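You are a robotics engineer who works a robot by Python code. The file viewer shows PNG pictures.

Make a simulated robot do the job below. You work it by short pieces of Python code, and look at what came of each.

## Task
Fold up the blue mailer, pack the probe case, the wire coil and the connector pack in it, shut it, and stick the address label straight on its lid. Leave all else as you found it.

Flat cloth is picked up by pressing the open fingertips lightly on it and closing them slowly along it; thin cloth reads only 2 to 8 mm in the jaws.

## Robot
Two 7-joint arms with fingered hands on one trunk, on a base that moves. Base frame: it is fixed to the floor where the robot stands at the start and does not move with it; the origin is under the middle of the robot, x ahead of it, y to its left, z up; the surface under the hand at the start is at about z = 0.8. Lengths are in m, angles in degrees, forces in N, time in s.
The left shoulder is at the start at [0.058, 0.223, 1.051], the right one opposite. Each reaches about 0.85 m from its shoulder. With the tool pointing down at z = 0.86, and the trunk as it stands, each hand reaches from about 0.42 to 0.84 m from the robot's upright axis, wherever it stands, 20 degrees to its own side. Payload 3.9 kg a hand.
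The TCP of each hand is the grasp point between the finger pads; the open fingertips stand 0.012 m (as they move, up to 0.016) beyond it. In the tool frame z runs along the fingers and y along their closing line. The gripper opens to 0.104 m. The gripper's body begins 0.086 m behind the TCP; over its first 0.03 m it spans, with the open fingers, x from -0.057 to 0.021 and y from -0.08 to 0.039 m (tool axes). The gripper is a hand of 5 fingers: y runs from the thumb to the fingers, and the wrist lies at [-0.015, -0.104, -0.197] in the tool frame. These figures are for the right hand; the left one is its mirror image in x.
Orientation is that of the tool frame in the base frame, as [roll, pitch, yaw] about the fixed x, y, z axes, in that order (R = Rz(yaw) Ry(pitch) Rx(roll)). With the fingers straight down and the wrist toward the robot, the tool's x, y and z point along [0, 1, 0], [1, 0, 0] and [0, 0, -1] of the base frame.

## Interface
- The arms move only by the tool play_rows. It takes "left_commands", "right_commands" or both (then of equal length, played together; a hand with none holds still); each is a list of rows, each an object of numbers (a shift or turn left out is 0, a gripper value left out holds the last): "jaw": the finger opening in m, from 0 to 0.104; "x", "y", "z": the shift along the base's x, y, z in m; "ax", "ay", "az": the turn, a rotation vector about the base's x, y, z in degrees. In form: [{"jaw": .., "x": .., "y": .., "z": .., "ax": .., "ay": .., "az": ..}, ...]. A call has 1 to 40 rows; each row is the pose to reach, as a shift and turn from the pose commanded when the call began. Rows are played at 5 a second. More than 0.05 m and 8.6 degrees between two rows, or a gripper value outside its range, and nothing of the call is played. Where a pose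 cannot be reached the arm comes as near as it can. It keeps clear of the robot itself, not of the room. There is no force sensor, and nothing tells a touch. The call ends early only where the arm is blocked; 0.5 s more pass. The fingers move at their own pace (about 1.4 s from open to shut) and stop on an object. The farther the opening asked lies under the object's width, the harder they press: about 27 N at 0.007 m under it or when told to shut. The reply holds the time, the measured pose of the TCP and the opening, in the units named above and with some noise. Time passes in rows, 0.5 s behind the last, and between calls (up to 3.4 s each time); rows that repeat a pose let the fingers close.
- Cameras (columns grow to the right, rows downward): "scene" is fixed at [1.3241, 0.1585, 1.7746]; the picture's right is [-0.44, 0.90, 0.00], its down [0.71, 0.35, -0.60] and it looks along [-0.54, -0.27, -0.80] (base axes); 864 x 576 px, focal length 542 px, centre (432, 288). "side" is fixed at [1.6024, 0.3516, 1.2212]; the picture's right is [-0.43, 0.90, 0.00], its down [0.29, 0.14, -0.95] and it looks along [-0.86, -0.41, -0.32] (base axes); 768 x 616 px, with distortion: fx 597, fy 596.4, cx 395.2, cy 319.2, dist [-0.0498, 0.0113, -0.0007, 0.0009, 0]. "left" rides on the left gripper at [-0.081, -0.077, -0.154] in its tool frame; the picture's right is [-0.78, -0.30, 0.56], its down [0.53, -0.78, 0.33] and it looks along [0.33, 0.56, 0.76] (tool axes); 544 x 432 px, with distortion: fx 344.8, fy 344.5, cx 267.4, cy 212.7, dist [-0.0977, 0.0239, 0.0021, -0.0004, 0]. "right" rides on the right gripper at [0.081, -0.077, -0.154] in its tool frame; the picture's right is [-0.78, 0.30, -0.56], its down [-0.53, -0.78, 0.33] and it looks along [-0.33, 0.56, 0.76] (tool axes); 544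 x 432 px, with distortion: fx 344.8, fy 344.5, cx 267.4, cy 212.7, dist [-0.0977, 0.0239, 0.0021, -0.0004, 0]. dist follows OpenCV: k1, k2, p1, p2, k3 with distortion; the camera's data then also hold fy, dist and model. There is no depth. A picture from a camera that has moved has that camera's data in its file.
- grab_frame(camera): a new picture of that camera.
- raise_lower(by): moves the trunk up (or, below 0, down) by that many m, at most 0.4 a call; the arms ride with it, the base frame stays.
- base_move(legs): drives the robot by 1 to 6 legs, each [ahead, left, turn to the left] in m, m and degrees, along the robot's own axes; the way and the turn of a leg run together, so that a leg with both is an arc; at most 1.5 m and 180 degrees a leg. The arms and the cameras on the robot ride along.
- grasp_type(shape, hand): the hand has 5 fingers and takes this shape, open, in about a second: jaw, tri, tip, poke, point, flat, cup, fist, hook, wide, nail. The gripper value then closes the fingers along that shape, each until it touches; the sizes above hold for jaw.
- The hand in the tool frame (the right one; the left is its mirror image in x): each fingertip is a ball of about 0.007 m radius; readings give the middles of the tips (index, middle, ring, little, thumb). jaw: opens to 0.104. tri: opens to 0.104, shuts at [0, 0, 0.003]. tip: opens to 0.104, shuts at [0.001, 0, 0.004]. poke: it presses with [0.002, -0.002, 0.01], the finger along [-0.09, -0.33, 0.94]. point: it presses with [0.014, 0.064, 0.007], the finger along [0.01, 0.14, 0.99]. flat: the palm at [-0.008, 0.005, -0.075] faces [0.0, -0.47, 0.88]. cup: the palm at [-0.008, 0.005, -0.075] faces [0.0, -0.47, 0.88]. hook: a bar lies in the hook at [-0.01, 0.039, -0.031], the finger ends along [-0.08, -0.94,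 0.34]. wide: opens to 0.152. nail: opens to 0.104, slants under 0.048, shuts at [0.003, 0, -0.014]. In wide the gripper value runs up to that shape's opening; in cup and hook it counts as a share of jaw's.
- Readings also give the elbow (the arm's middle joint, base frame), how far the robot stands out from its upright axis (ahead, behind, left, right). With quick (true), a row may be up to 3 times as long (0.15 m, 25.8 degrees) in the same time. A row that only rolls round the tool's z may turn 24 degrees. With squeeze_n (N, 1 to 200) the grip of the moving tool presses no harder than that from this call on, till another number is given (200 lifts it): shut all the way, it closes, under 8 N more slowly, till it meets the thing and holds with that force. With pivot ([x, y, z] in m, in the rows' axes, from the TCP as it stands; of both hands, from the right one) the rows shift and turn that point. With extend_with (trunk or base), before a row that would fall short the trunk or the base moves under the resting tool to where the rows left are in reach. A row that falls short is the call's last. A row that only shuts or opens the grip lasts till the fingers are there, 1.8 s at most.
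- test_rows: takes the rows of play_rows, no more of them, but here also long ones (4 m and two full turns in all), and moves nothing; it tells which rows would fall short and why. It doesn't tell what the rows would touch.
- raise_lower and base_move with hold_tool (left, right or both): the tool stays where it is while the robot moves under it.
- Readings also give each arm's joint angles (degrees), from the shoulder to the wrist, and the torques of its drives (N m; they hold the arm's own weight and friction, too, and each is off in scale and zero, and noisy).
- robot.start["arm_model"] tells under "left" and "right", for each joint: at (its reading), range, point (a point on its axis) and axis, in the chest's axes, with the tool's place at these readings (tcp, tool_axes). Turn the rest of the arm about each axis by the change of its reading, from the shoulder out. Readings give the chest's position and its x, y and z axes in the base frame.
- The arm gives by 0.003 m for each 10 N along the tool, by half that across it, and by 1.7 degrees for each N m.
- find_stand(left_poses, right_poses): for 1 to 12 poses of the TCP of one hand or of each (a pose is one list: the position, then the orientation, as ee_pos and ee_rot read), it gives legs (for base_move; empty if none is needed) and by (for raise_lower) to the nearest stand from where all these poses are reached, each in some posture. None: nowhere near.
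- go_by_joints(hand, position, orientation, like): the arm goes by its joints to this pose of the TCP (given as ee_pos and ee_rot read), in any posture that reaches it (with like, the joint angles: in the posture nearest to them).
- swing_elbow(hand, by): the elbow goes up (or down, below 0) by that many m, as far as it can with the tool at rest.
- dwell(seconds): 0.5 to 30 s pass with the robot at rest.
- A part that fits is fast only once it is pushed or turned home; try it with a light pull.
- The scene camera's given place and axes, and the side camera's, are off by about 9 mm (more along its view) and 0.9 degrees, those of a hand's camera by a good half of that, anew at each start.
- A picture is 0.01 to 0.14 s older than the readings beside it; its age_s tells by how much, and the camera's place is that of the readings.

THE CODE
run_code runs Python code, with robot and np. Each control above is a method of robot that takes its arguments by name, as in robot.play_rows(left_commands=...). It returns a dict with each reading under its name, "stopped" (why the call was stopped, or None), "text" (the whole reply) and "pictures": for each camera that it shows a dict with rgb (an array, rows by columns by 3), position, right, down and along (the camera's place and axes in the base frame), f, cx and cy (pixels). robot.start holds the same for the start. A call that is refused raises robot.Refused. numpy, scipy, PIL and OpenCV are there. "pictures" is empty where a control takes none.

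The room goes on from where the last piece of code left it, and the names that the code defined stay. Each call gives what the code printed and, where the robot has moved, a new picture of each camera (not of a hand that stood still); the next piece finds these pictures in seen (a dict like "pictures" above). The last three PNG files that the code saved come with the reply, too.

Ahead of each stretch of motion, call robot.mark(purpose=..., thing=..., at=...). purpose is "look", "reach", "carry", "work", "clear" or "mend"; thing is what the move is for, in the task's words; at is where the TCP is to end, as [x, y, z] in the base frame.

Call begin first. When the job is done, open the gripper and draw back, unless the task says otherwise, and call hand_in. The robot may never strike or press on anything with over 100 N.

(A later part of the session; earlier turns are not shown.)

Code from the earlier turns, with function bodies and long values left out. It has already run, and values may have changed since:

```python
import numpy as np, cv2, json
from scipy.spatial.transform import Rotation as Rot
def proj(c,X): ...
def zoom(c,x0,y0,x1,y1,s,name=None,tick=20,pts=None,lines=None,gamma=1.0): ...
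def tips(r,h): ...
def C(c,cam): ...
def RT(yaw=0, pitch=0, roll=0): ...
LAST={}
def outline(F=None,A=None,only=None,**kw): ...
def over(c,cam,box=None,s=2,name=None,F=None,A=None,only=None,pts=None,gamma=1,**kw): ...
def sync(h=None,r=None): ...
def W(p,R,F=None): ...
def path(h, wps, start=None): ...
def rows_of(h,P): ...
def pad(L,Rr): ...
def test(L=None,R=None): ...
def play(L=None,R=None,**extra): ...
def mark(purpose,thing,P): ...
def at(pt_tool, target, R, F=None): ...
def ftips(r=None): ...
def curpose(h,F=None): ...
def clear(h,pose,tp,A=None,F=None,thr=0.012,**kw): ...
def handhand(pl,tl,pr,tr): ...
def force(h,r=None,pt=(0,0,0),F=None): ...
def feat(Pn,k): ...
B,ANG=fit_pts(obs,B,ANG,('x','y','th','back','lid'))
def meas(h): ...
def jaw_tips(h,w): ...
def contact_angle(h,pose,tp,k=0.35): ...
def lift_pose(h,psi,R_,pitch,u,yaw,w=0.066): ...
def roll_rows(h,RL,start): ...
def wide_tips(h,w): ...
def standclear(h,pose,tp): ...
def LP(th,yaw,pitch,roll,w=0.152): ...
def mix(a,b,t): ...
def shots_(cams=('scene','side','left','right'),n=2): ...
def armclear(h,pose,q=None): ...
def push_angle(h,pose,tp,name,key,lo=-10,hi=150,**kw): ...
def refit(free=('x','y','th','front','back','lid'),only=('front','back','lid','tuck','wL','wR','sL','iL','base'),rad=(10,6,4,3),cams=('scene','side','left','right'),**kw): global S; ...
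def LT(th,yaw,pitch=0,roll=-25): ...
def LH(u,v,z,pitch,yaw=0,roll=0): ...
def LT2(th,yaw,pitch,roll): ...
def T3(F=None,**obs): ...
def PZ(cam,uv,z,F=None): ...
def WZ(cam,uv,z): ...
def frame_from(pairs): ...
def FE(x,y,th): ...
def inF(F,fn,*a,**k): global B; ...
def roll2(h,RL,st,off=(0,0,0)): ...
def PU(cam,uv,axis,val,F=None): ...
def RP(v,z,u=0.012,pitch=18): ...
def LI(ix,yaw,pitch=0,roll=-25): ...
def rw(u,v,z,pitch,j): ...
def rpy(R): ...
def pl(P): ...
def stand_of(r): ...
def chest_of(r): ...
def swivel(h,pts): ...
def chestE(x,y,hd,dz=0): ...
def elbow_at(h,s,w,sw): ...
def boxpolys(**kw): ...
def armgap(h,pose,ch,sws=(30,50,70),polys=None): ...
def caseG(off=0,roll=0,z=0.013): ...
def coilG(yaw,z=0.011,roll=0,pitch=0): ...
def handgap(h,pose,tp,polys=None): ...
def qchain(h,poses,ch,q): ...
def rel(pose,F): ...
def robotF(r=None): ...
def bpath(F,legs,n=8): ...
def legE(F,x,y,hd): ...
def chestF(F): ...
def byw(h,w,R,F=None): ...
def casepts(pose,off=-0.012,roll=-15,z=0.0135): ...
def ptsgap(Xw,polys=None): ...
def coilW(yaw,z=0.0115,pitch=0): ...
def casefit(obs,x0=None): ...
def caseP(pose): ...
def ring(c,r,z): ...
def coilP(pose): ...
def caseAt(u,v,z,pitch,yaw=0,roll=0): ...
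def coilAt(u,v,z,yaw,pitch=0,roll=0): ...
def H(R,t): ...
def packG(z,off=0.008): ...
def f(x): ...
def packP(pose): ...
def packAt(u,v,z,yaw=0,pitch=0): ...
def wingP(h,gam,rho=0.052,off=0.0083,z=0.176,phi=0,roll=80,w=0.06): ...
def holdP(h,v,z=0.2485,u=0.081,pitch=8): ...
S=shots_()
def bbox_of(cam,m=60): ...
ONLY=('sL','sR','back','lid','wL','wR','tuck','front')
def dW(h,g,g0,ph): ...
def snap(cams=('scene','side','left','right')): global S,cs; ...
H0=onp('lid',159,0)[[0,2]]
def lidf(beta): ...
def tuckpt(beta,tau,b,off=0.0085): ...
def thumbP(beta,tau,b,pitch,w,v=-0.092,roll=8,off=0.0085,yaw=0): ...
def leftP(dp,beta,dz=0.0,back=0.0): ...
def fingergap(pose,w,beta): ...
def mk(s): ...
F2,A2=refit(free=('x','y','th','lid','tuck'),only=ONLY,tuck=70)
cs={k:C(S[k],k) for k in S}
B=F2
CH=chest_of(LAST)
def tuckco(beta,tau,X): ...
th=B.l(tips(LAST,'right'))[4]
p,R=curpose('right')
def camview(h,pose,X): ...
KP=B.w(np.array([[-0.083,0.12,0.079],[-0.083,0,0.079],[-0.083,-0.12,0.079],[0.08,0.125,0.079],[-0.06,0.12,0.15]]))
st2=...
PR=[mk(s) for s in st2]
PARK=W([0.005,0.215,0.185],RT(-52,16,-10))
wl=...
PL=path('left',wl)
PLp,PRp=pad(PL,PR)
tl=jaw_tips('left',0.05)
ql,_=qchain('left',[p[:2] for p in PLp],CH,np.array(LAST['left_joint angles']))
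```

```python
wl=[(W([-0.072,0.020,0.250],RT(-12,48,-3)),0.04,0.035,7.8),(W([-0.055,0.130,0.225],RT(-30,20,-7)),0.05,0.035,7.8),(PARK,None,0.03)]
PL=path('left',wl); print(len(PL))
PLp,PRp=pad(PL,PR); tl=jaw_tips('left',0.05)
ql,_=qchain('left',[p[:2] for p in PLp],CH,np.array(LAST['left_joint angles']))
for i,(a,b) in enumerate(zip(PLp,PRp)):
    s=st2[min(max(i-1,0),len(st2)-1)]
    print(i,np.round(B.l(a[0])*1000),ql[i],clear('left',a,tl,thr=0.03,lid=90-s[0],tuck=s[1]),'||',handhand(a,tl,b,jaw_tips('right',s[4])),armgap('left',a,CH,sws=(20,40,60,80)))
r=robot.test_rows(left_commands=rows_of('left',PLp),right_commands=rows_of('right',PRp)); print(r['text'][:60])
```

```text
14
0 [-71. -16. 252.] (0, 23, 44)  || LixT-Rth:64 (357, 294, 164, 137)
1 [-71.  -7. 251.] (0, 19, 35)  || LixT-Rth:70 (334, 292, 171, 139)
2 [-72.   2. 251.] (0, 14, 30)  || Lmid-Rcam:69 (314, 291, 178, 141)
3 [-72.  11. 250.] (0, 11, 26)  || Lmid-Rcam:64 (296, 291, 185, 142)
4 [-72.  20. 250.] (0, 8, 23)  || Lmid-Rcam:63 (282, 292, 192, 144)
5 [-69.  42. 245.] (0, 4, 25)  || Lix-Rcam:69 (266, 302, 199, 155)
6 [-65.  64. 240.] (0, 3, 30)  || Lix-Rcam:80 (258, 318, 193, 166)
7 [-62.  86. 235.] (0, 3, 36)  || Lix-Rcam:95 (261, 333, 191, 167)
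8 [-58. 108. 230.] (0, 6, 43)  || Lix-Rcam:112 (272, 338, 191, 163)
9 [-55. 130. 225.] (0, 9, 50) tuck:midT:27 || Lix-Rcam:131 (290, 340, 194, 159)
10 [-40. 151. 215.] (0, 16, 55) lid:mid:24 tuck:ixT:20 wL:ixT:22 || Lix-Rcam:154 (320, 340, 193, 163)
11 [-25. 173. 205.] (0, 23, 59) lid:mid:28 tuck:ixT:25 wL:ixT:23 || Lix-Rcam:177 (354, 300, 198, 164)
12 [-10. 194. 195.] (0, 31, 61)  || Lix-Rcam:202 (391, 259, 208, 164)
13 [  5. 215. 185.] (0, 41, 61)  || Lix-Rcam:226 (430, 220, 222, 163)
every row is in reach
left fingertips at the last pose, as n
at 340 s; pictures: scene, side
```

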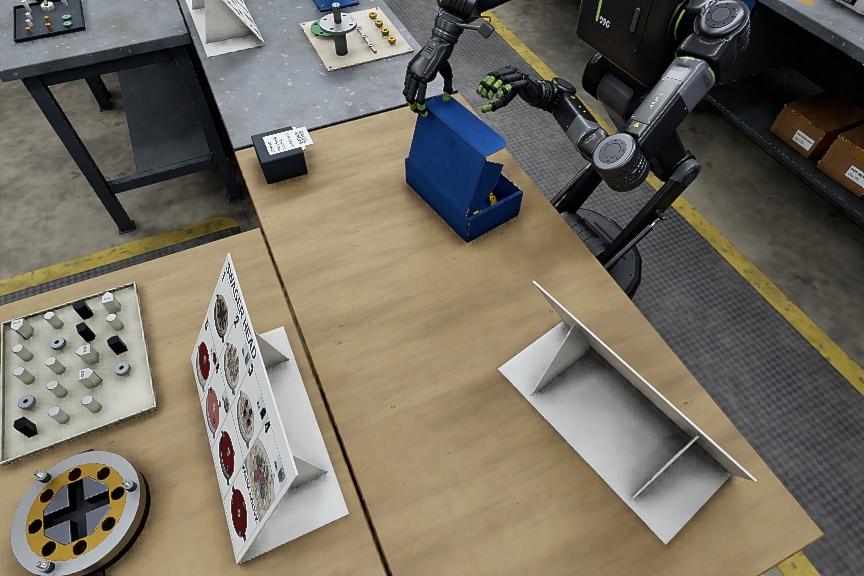

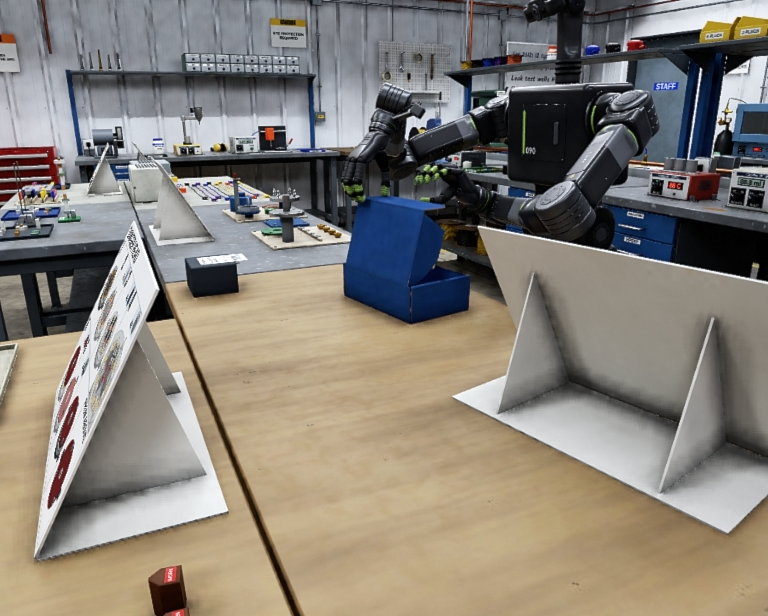

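```python
wl=[(W([-0.040,0.040,0.278],RT(-6,50,-2)),0.04,0.035,7.8),(W([0.010,0.135,0.275],RT(-24,24,-6)),0.05,0.035,7.8),(W([0.010,0.205,0.232],RT(-44,17,-9)),None,0.032),(PARK,None,0.025)]
PL=path('left',wl); print(len(PL))
PLp,PRp=pad(PL,PR); tl=jaw_tips('left',0.05)
ql,_=qchain('left',[p[:2] for p in PLp],CH,np.array(LAST['left_joint angles']))
for i,(a,b) in enumerate(zip(PLp,PRp)):
    s=st2[min(max(i-1,0),len(st2)-1)]
    print(i,np.round(B.l(a[0])*1000),ql[i],clear('left',a,tl,thr=0.03,lid=90-s[0],tuck=s[1]),'||',handhand(a,tl,b,jaw_tips('right',s[4])),armgap('left',a,CH,sws=(20,40,60,80)))
r=robot.test_rows(left_commands=rows_of('left',PLp),right_commands=rows_of('right',PRp)); print(r['text'][:60])
```

```text
14
0 [-63.  -9. 259.] (0, 23, 45) tuck:thT:30 || LixT-Rth:66 (353, 293, 163, 136)
1 [-56.   8. 265.] (0, 17, 35) tuck:thT:26 || Lmid-Rcam:59 (329, 291, 168, 137)
2 [-48.  24. 272.] (0, 13, 29) tuck:thT:28 || Lix-Rcam:52 (308, 291, 174, 137)
3 [-40.  40. 278.] (0, 10, 24)  || Lix-Rcam:44 (294, 292, 182, 138)
4 [-30.  59. 277.] (0, 8, 24)  || Lix-Rcam:52 (284, 299, 182, 145)
5 [-20.  78. 277.] (0, 8, 26)  || Lix-Rcam:65 (283, 307, 178, 141)
6 [-10.  97. 276.] (0, 9, 30)  || Lix-Rcam:82 (291, 308, 178, 138)
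7 [ -0. 116. 276.] (0, 13, 36)  || Lpalm-Rcam:102 (308, 310, 182, 137)
8 [ 10. 135. 275.] (0, 18, 43)  || Lpalm-Rcam:124 (332, 308, 190, 140)
9 [ 10. 158. 261.] (0, 22, 49)  || Lix-Rcam:150 (349, 310, 201, 148)
10 [ 10. 182. 246.] (0, 27, 54)  || Lix-Rcam:175 (373, 296, 214, 155)
11 [ 10. 205. 232.] (0, 34, 57)  || Lix-Rcam:200 (402, 262, 229, 161)
12 [  8. 210. 209.] (0, 37, 58)  || Lix-Rcam:212 (415, 241, 225, 162)
13 [  5. 215. 185.] (0, 41, 59)  || Lix-Rcam:226 (430, 220, 222, 163)
every row is in reach
left fingertips at the last pose, as n
at 340 s; pictures: scene, side
```

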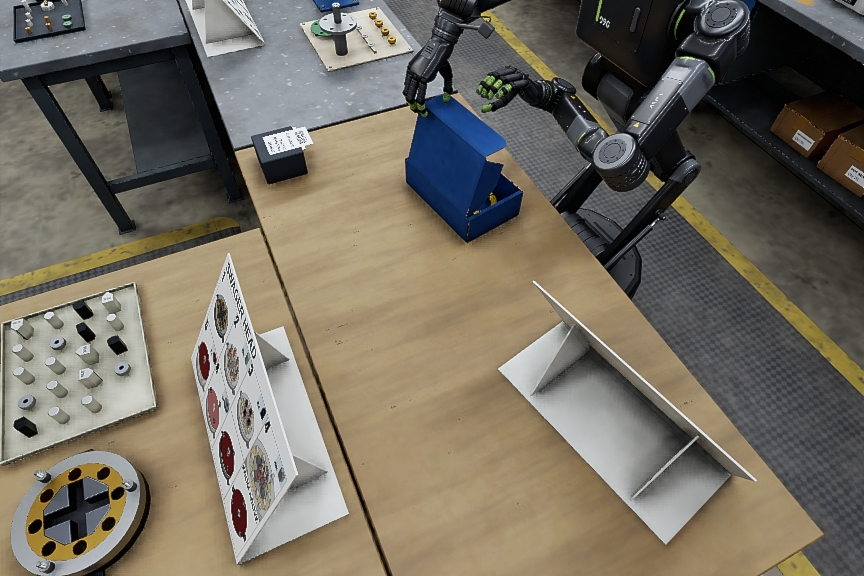

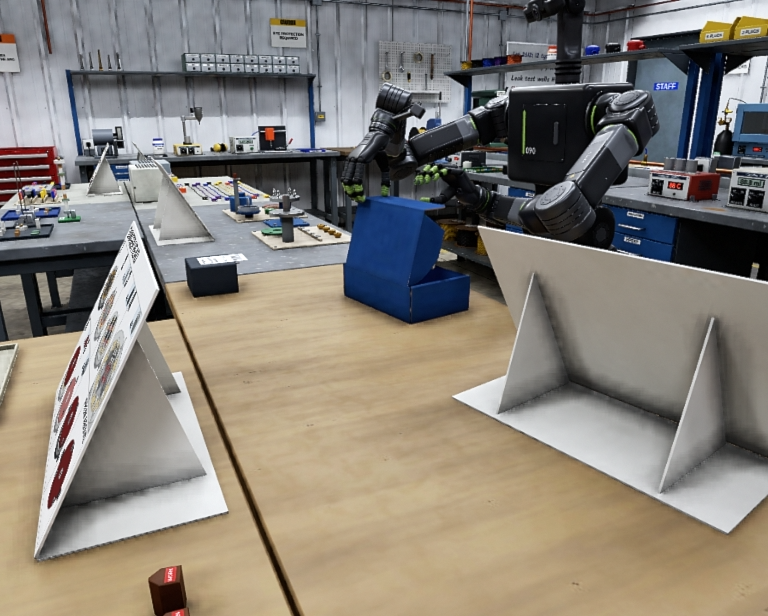

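```python
mark('work','tuck flap: fold it past square between thumb and fingers',PR)
r=play(PL,PR)
ftips(); print(force('left'),force('right'))
F2,A2=refit(free=('x','y','th','lid','tuck','wL'),only=ONLY,tuck=112,lid=20); cs={k:C(S[k],k) for k in S}
over(S['side'],'side',(300,110,540,340),4,'a.png',only=ONLY,F=F2,A=A2,gamma=0.7)
over(S['left'],'left',None,2,'c.png',only=ONLY,F=F2,A=A2,gamma=0.7)
over(S['right'],'right',None,2,'b.png',only=ONLY,F=F2,A=A2,gamma=0.7)
```

```text
t 343.5 stopped None
  left B [  3.1 213.7 184.5] rot [163.8, 10.3, 10.1] w 0.048 wide q [67.1, 69.4, -71.2, 103.7, 108.2, -37.9, -22.7] tq [12.03, 4.97, 9.58, 0.7, 0.31, 0.62, -0.17]
  right B [ 20.7 -82.9 200.7] rot [-168.7, -3.9, 65.1] w 0.0461 jaw q [67.0, 20.0, -51.7, 92.1, 46.9, -96.4, 44.6] tq [13.1, 1.66, 4.94, 2.02, -0.69, 0.51, 0.0]
    left off cmd (B, mm) [-1.9 -1.3 -0.5] deg 0.4
    right off cmd (B, mm) [ 1.   2.7 -0.5] deg 0.3
  left tips B: ix [ 18.5 185.5 190.8] mid [ 32.1 195.7 187.5] th [-16.9 237.7 171.9] tool ix/th [-0.0061, 0.0319, 0.0038] [0.0012, -0.0335, 0.0034]
  right tips B: ix [ 50.4 -75.  191.1] mid [ 49.7 -92.1 190.9] th [ -9.9 -84.4 204.1] tool ix/th [0.0058, 0.0314, 0.0039] [0.0003, -0.0307, 0.0027]
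(array([-0.6,  0.3,  0.7]), 1.2) (array([ 3.3, -0. , -9.3]), 1.8)
fit {'x': np.float64(0.3847), 'y': np.float64(-0.218), 'th': np.float64(-27.8286), 'lid': np.float64(22.5173), 'tuck': np.float64(115.7368), 'wL': np.float64(91.3933)} n 446 med 0.22
E [ 0.2049 -0.056 ] 10.5 shift in B [0.6 0.3] -0.1
at 344 s; pictures: scene, right, left, side, a.png, c.png, b.png
```

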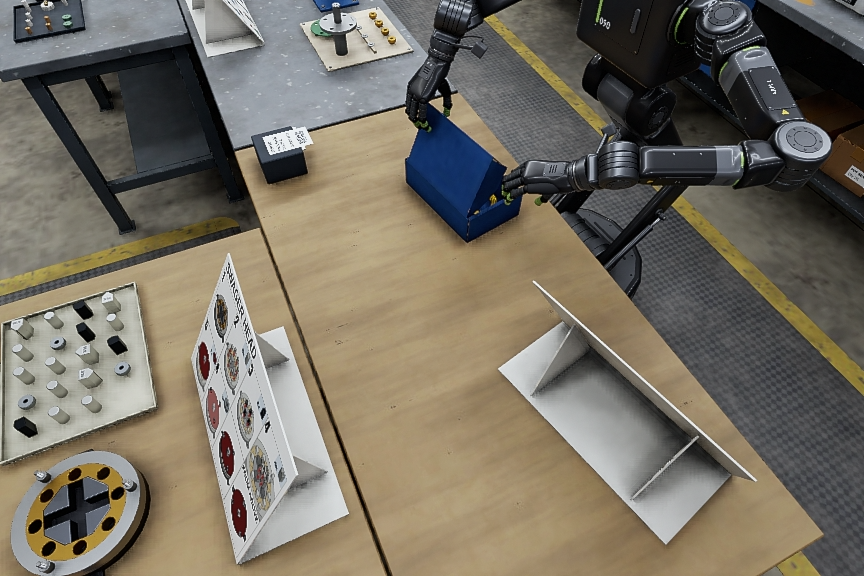

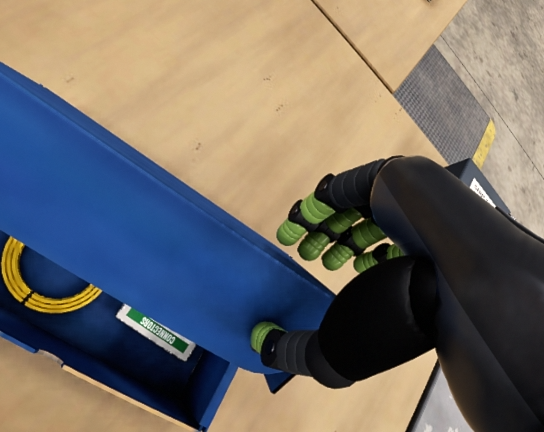

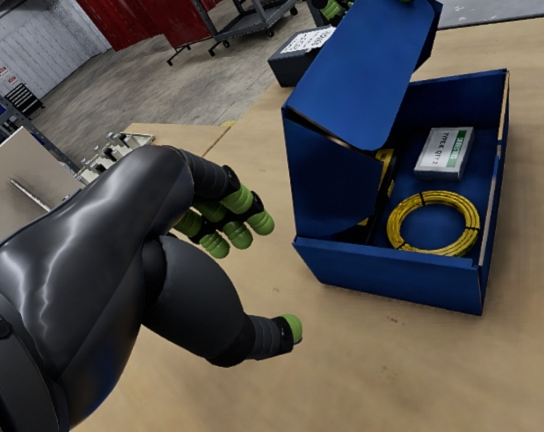

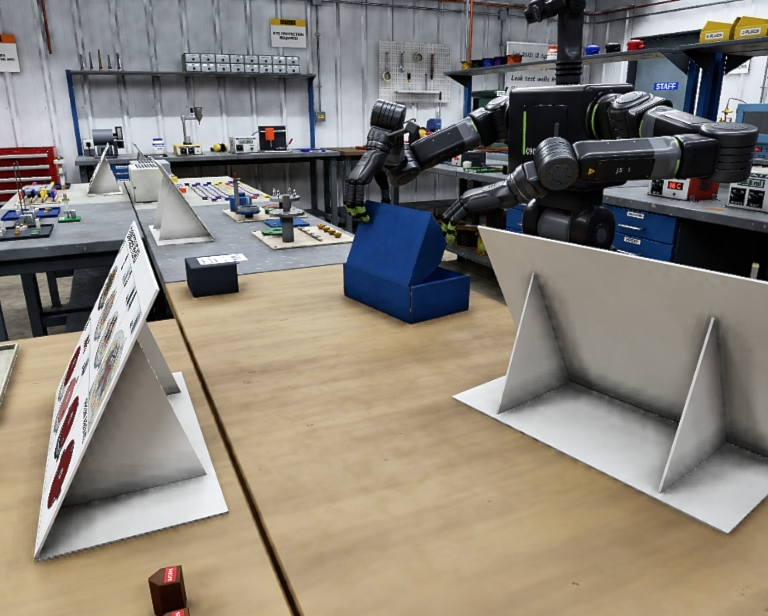

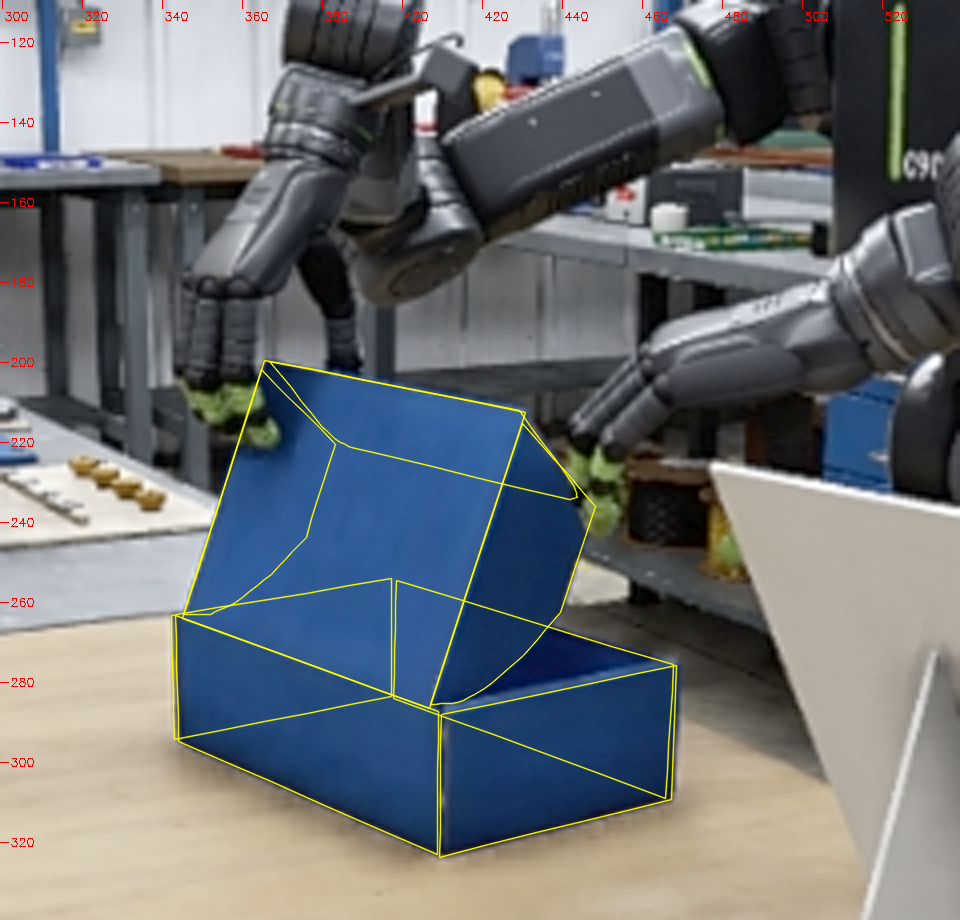

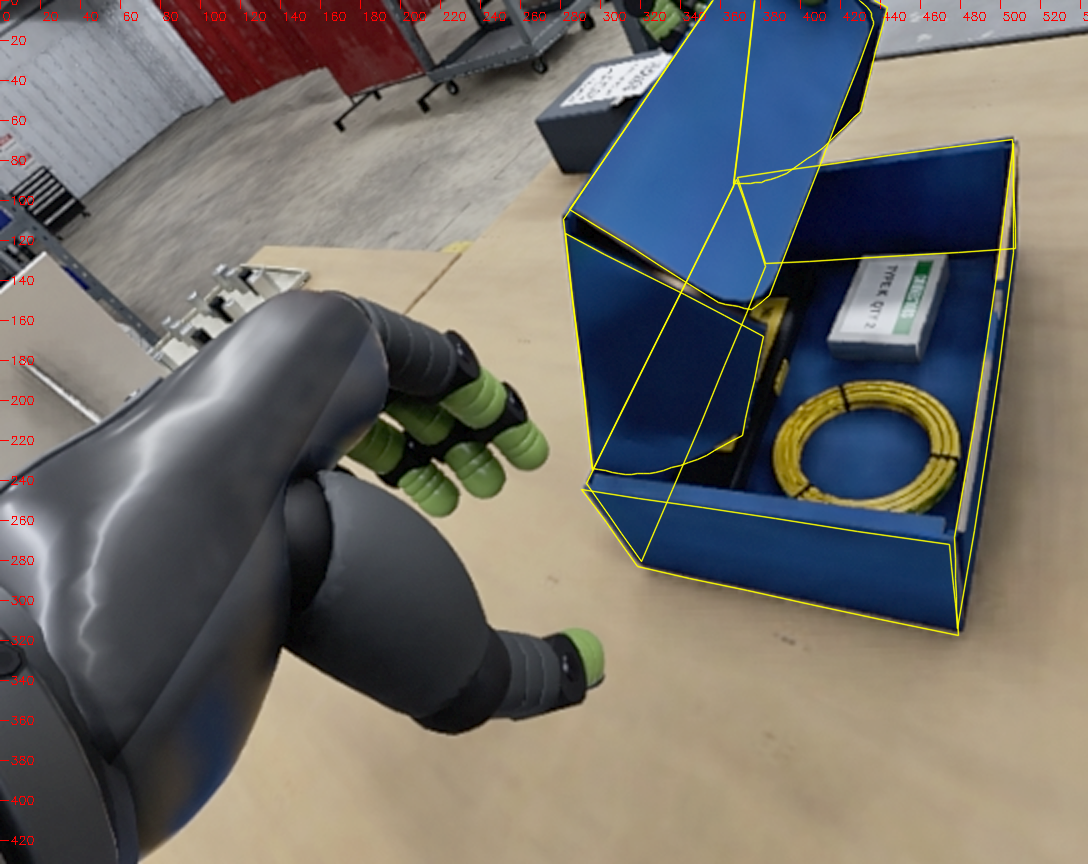

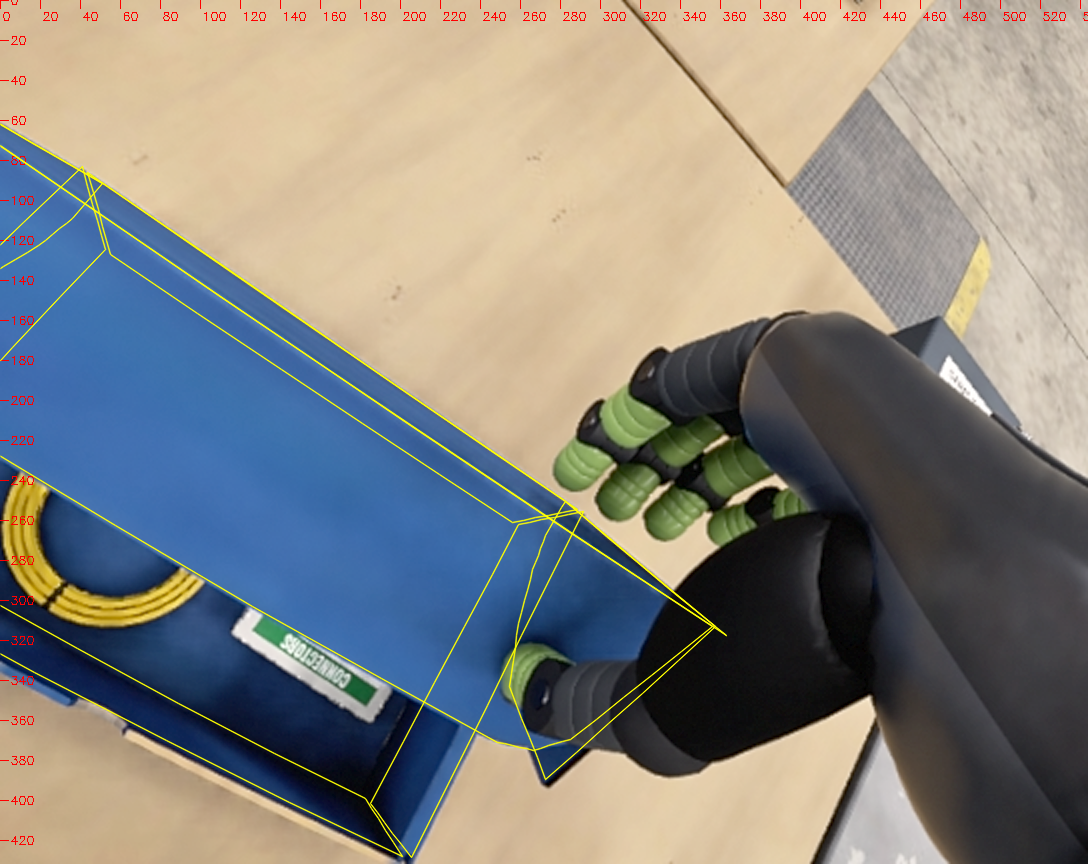

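```python
B=F2; ANG.update(lid=22.5,tuck=115.7,wL=91.4); sync()
pR0,RR0=curpose('right'); th0=pR0+RR0@jaw_tips('right',0.047)[4]
H3=np.array([H0[0],0,H0[1]])
def lidP(beta,w,dpitch=0,beta0=67.5,dth=(0,0,0)):
    Rr=Rot.from_euler('y',-(beta0-beta),degrees=True).as_matrix()
    R=Rot.from_euler('y',-dpitch,degrees=True).as_matrix()@Rr@RR0
    t=H3+Rr@(th0+np.array(dth)-H3)
    return (*at(jaw_tips('right',w)[4],t,R),w)
PR=[lidP(67.5,0.040),lidP(66.5,0.040),lidP(64,0.040),lidP(60,0.04),lidP(56,0.04),lidP(52,0.04),lidP(49,0.04)]
for p,b in zip(PR,(67.5,66.5,64,60,56,52,49)): print(np.round(B.l(p[0])*1000,1),fingergap(p,0.04,b)[:2])
mark('work','mailer lid: swing it down with the wings going inside',PR)
r=play(None,PR)
ftips(); print(force('right'))
F2,A2=refit(free=('x','y','th','lid','tuck','wL'),only=ONLY,tuck=115,lid=41); cs={k:C(S[k],k) for k in S}
over(S['side'],'side',(300,110,540,340),4,'a.png',only=ONLY,F=F2,A=A2,gamma=0.7)
over(S['left'],'left',None,2,'c.png',only=ONLY,F=F2,A=A2,gamma=0.7)
over(S['right'],'right',None,2,'b.png',only=ONLY,F=F2,A=A2,gamma=0.7)
```

```text
[ 16.8 -83.5 201.4] (array([ 7.3,  8.1, 11.2]), array([39., 41., 40.]))
[ 14.7 -83.5 200.3] (array([ 7.3,  8.1, 11.2]), array([39., 41., 40.]))
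[  9.5 -83.5 197.3] (array([ 7.3,  8.1, 11.2]), array([39., 41., 40.]))
[  1.5 -83.5 192. ] (array([ 7.3,  8.1, 11.2]), array([39., 41., 40.]))
[ -6.2 -83.5 186.2] (array([ 7.3,  8.1, 11.2]), array([39., 41., 40.]))
[-13.4 -83.5 179.8] (array([ 7.3,  8.1, 11.2]), array([39., 41., 40.]))
[-18.5 -83.5 174.8] (array([ 7.3,  8.1, 11.2]), array([39., 41., 40.]))
t 345.4 stopped None
  left B [  1.8 213.3 184.7] rot [163.7, 10.3, 10.0] w 0.048 wide q [66.7, 69.3, -71.3, 103.5, 108.3, -37.6, -23.1] tq [11.83, 4.89, 9.45, 0.54, 0.42, 0.66, -0.26]
  right B [-17.9 -86.4 175.3] rot [173.0, -2.8, 65.8] w 0.0426 jaw q [54.9, 29.4, -55.9, 115.6, 27.5, -87.6, 55.3] tq [11.02, 3.06, 5.68, 2.37, -0.73, 0.43, -0.03]
    right off cmd (B, mm) [ 0.6 -2.9  0.5] deg 0.4
  left tips B: ix [ 17.2 185.2 191. ] mid [ 30.7 195.3 187.8] th [-18.2 237.3 172. ] tool ix/th [-0.0061, 0.0319, 0.0038] [0.0012, -0.0335, 0.0034]
  right tips B: ix [ 10.5 -79.  175.4] mid [ 11.5 -95.4 174.8] th [-43.8 -86.2 170.6] tool ix/th [0.0056, 0.0286, 0.0037] [0.0016, -0.0262, 0.0016]
(array([ 3.4, -0.1, -6.2]), 2.0)
fit {'x': np.float64(0.3845), 'y': np.float64(-0.2174), 'th': np.float64(-27.3919), 'lid': np.float64(39.9296), 'tuck': np.float64(112.737), 'wL': np.float64(113.7218)} n 483 med 0.36
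E [ 0.2044 -0.0557] 11.0 shift in B [-0.5  0.4] 0.4
at 345 s; pictures: scene, right, side, a.png, c.png, b.png
```

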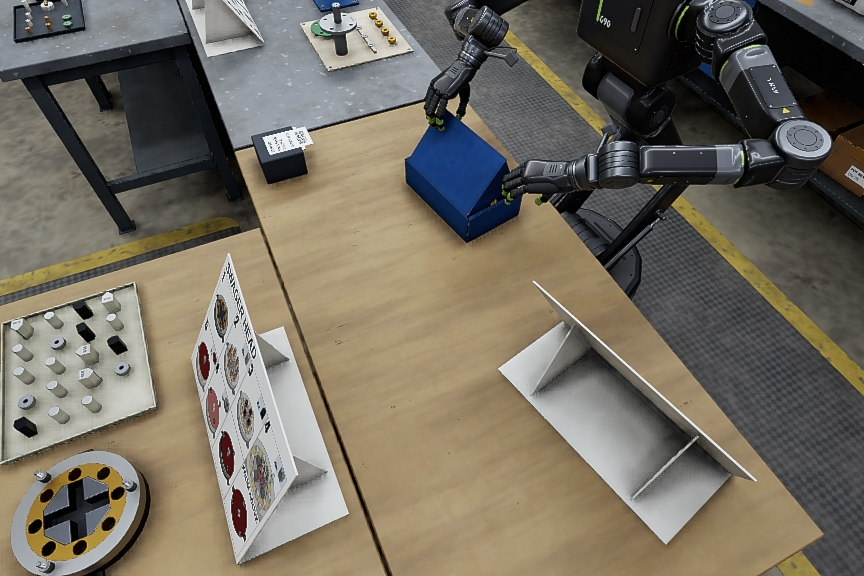

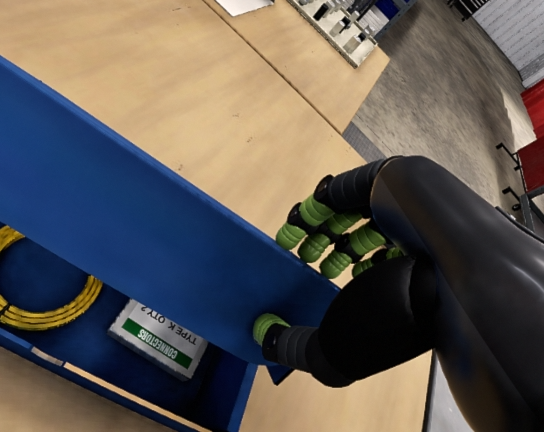

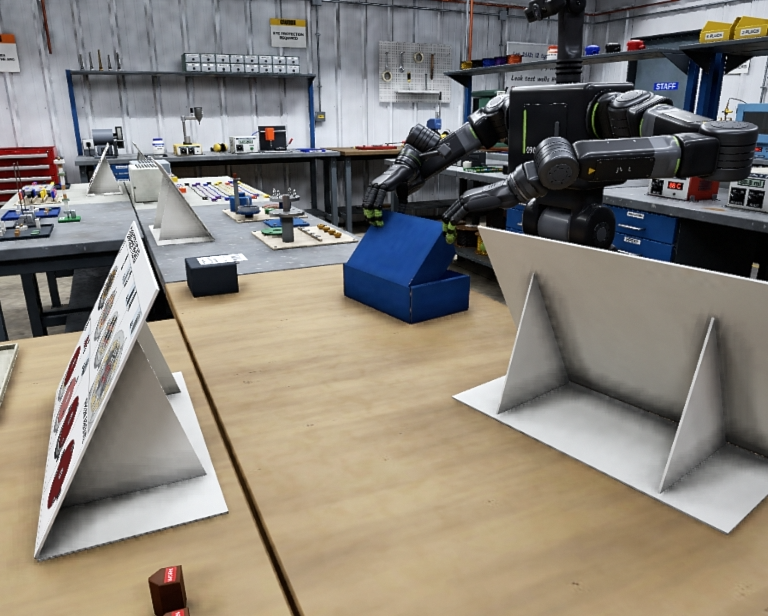

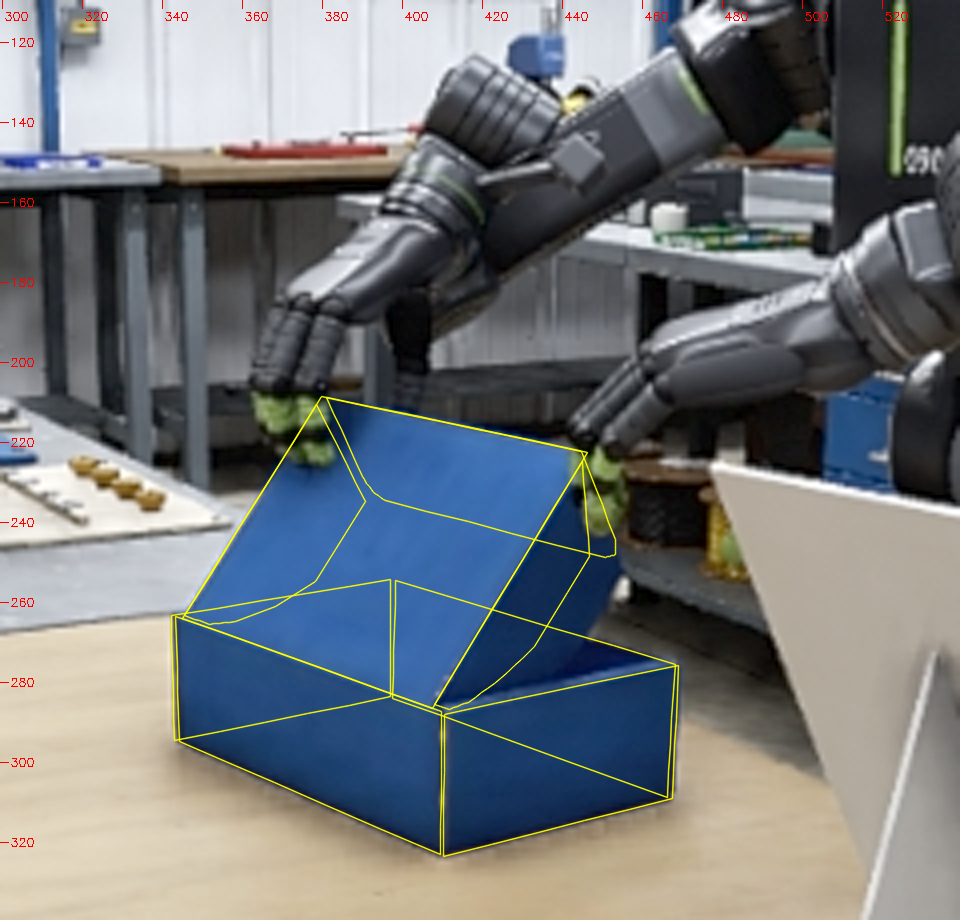

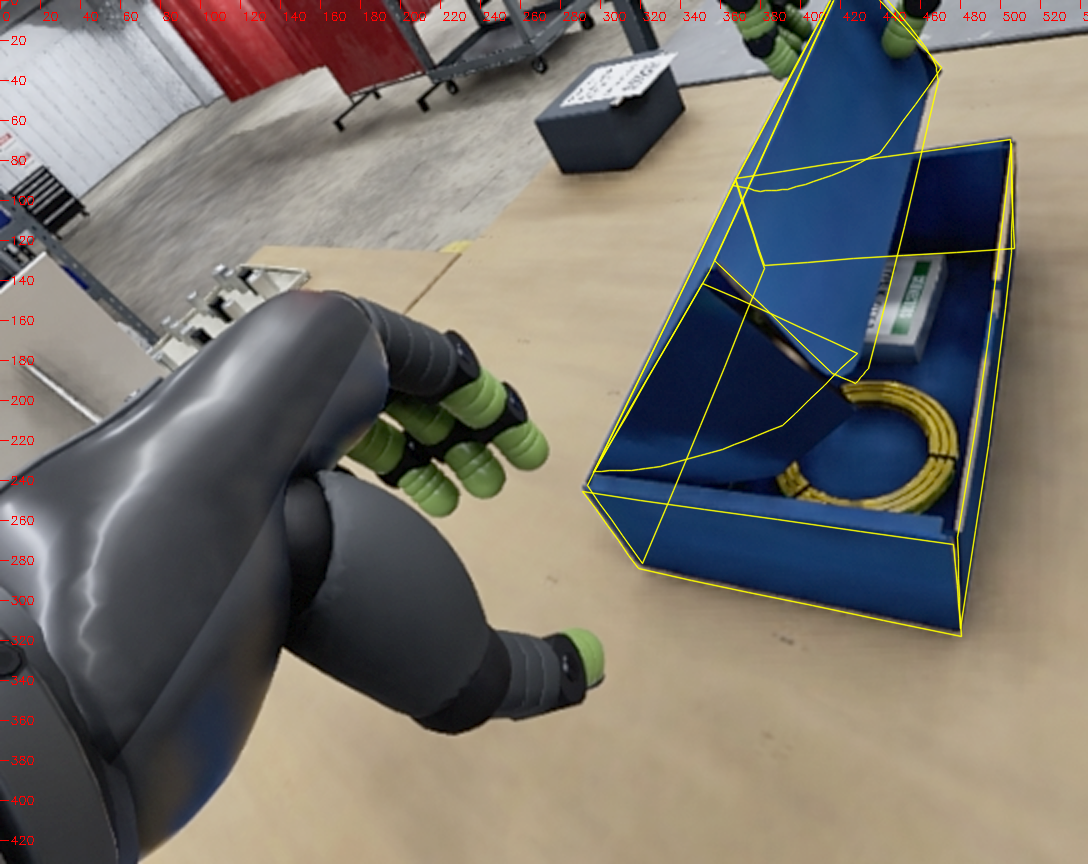

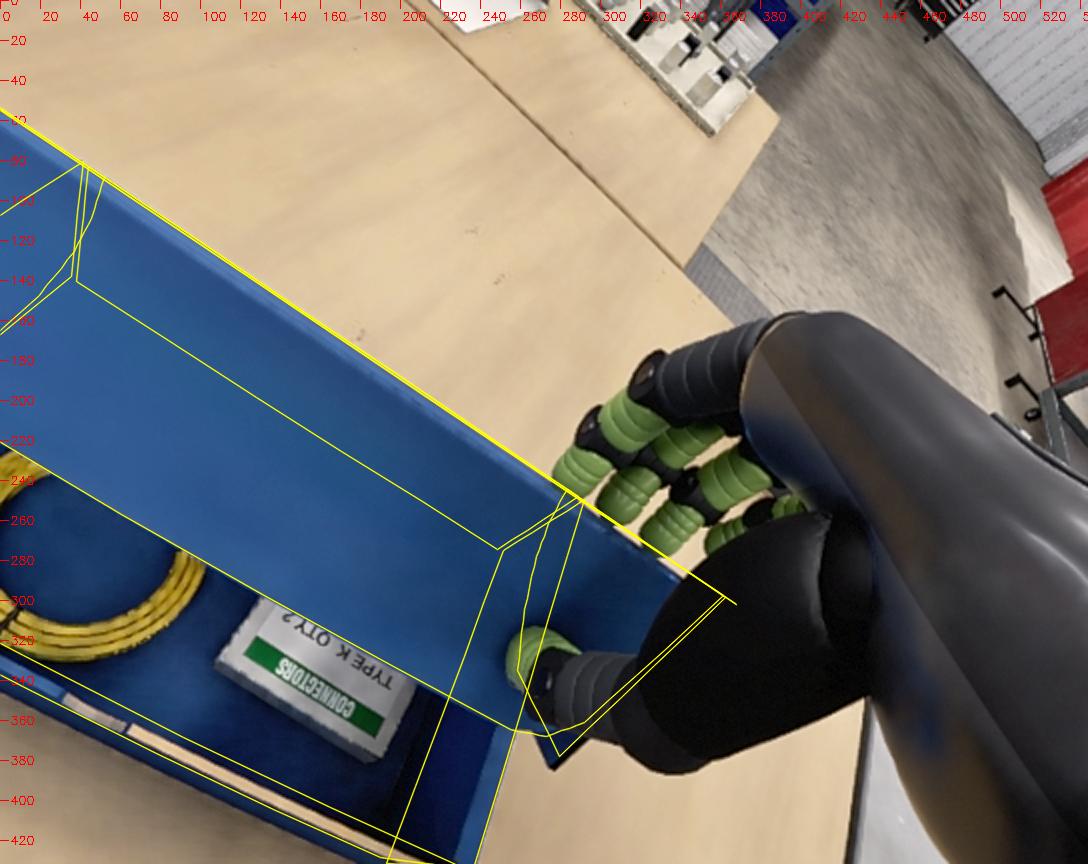

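```python
F2,A2=refit(free=('x','y','th','lid','tuck'),only=ONLY,tuck=117,lid=40.5,wL=91.4); cs={k:C(S[k],k) for k in S}
zoom(S['left'],330,0,520,280,4,'a.png',gamma=0.65,lines=[proj(cs['left'],l) for l in outline(F2,A2,('tuck','wL','front'))])
bq=90-A2['lid']; 
for be in (30,26,24,22,20,18):
    p=lidP(be+(49-bq),0.04)
    X=B.l(p[0]+np.array(LAST['right_fingertips'])@p[1].T)
    print(be,'tip',np.round(tuckpt(be,A2['tuck'],0.071,0)*1000),'thumb',np.round(X[4]*1000),'ix',np.round(X[0]*1000),clear('right',p,np.array(LAST['right_fingertips']),lid=90-be,tuck=A2['tuck'],thr=0.02),qchain('right',[p[:2]],CH,np.array(LAST['right_joint angles']))[0],armgap('right',p,CH))
```

```text
fit {'x': np.float64(0.3845), 'y': np.float64(-0.2174), 'th': np.float64(-27.3829), 'lid': np.float64(39.9334), 'tuck': np.float64(112.8099)} n 483 med 0.36
E [ 0.2044 -0.0557] 11.0 shift in B [-0.4  0.4] 0.4
30 tip [-66.  89.] thumb [-68. -83. 121.] ix [-19. -76. 145.] lid:ringT:-2 tuck:thT:-3 wR:ringT:3 [(0, 19, 58)] (333, 614, 165, 136)
26 tip [-66.  78.] thumb [-70. -83. 111.] ix [-23. -76. 138.] lid:ringT:-2 tuck:thT:-3 wR:ringT:3 [(0, 19, 57)] (334, 611, 168, 143)
24 tip [-66.  73.] thumb [-71. -83. 106.] ix [-25. -76. 134.] lid:ringT:-2 tuck:thT:-3 wR:ringT:3 [(0, 19, 57)] (335, 610, 170, 145)
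22 tip [-65.  68.] thumb [-72. -83. 100.] ix [-27. -76. 130.] front:thT:15 lid:ringT:-2 tuck:thT:-3 wR:ringT:3 [(0, 20, 56)] (338, 608, 166, 148)
20 tip [-65.  63.] thumb [-73. -83.  95.] ix [-28. -76. 126.] front:thT:10 lid:ringT:-2 tuck:thT:-3 wR:ringT:3 [(0, 20, 56)] (341, 607, 162, 148)
18 tip [-64.  58.] thumb [-73. -83.  90.] ix [-30. -76. 123.] front:thT:5 lid:ringT:-2 tuck:thT:-3 wR:ringT:3 [(0, 21, 55)] (345, 605, 159, 143)
at 345 s; pictures: a.png
```

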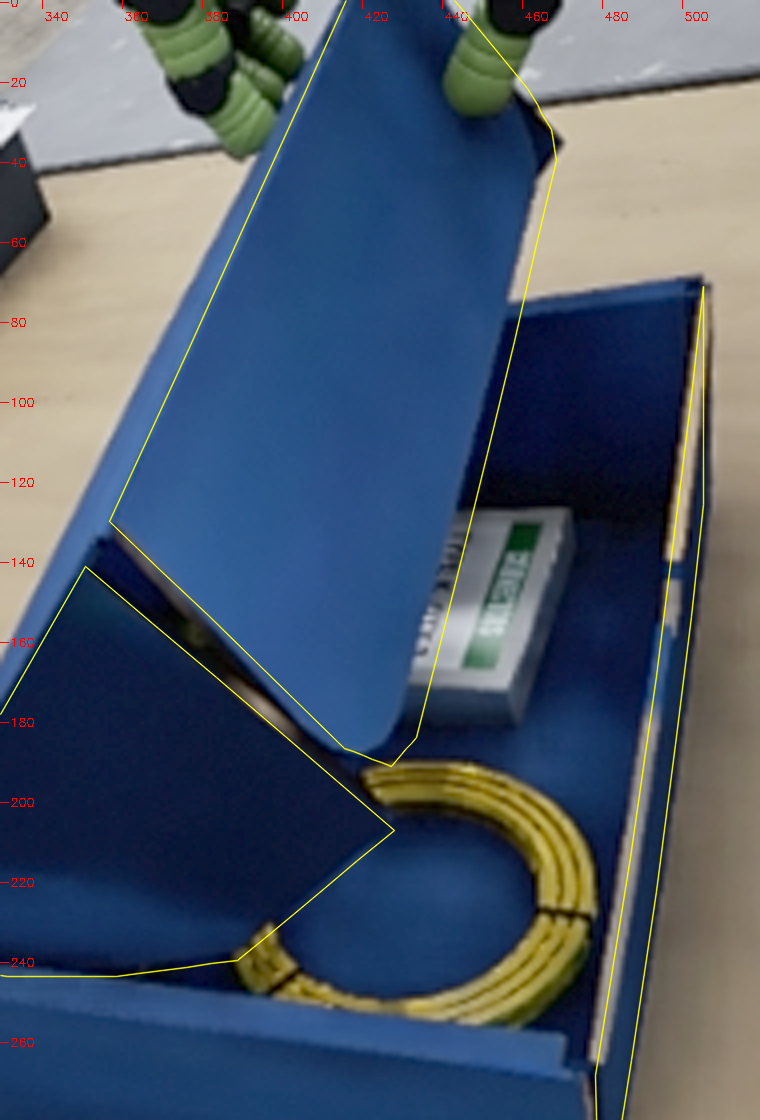

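```python
PR=[lidP(b,0.04) for b in (45,40,35,30,26,22.5,20)]
mark('work','mailer lid: swing it down with the tuck flap going inside the front wall',PR)
r=play(None,PR)
ftips(); print(force('right'))
F2,A2=refit(free=('x','y','th','lid'),only=('sL','sR','back','lid','front','tuck'),tuck=116,lid=69); cs={k:C(S[k],k) for k in S}
over(S['side'],'side',(300,150,540,340),4,'a.png',only=ONLY,F=F2,A=A2,gamma=0.7)
over(S['left'],'left',(260,0,544,340),3,'c.png',only=('lid',),F=F2,A=A2,gamma=0.7)
over(S['right'],'right',None,2,'b.png',only=('lid',),F=F2,A=A2,gamma=0.7)
```

```text
t 347.3 stopped None
  left B [  1.6 213.4 184.8] rot [163.7, 10.2, 9.9] w 0.048 wide q [66.7, 69.4, -71.1, 103.5, 108.4, -37.8, -23.3] tq [11.65, 4.9, 9.16, 0.57, 0.36, 0.75, -0.24]
  right B [-51.3 -87.6 116. ] rot [144.0, -1.2, 66.5] w 0.0396 jaw q [30.1, 36.3, -63.6, 124.2, -25.2, -65.9, 71.0] tq [8.37, 3.59, 5.07, 4.75, -0.85, 0.41, 0.03]
    right off cmd (B, mm) [ 0.9 -4.1  1.4] deg 0.9
  left tips B: ix [ 17.  185.2 191.1] mid [ 30.5 195.4 187.9] th [-18.4 237.4 172.1] tool ix/th [-0.0061, 0.0319, 0.0038] [0.0012, -0.0335, 0.0034]
  right tips B: ix [-26.2 -81.2 128.8] mid [-25.6 -96.5 129. ] th [-72.1 -88.5  96.5] tool ix/th [0.0048, 0.0281, 0.0047] [0.0003, -0.0283, 0.0036]
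(array([ 2.1,  0.3, -1.8]), 1.1)
fit {'x': np.float64(0.3869), 'y': np.float64(-0.2205), 'th': np.float64(-27.3741), 'lid': np.float64(68.3405)} n 405 med 0.38
E [ 0.2081 -0.0566] 11.0 shift in B [ 3.1 -1.2] 0.5
at 348 s; pictures: scene, right, side, a.png, c.png, b.png
```

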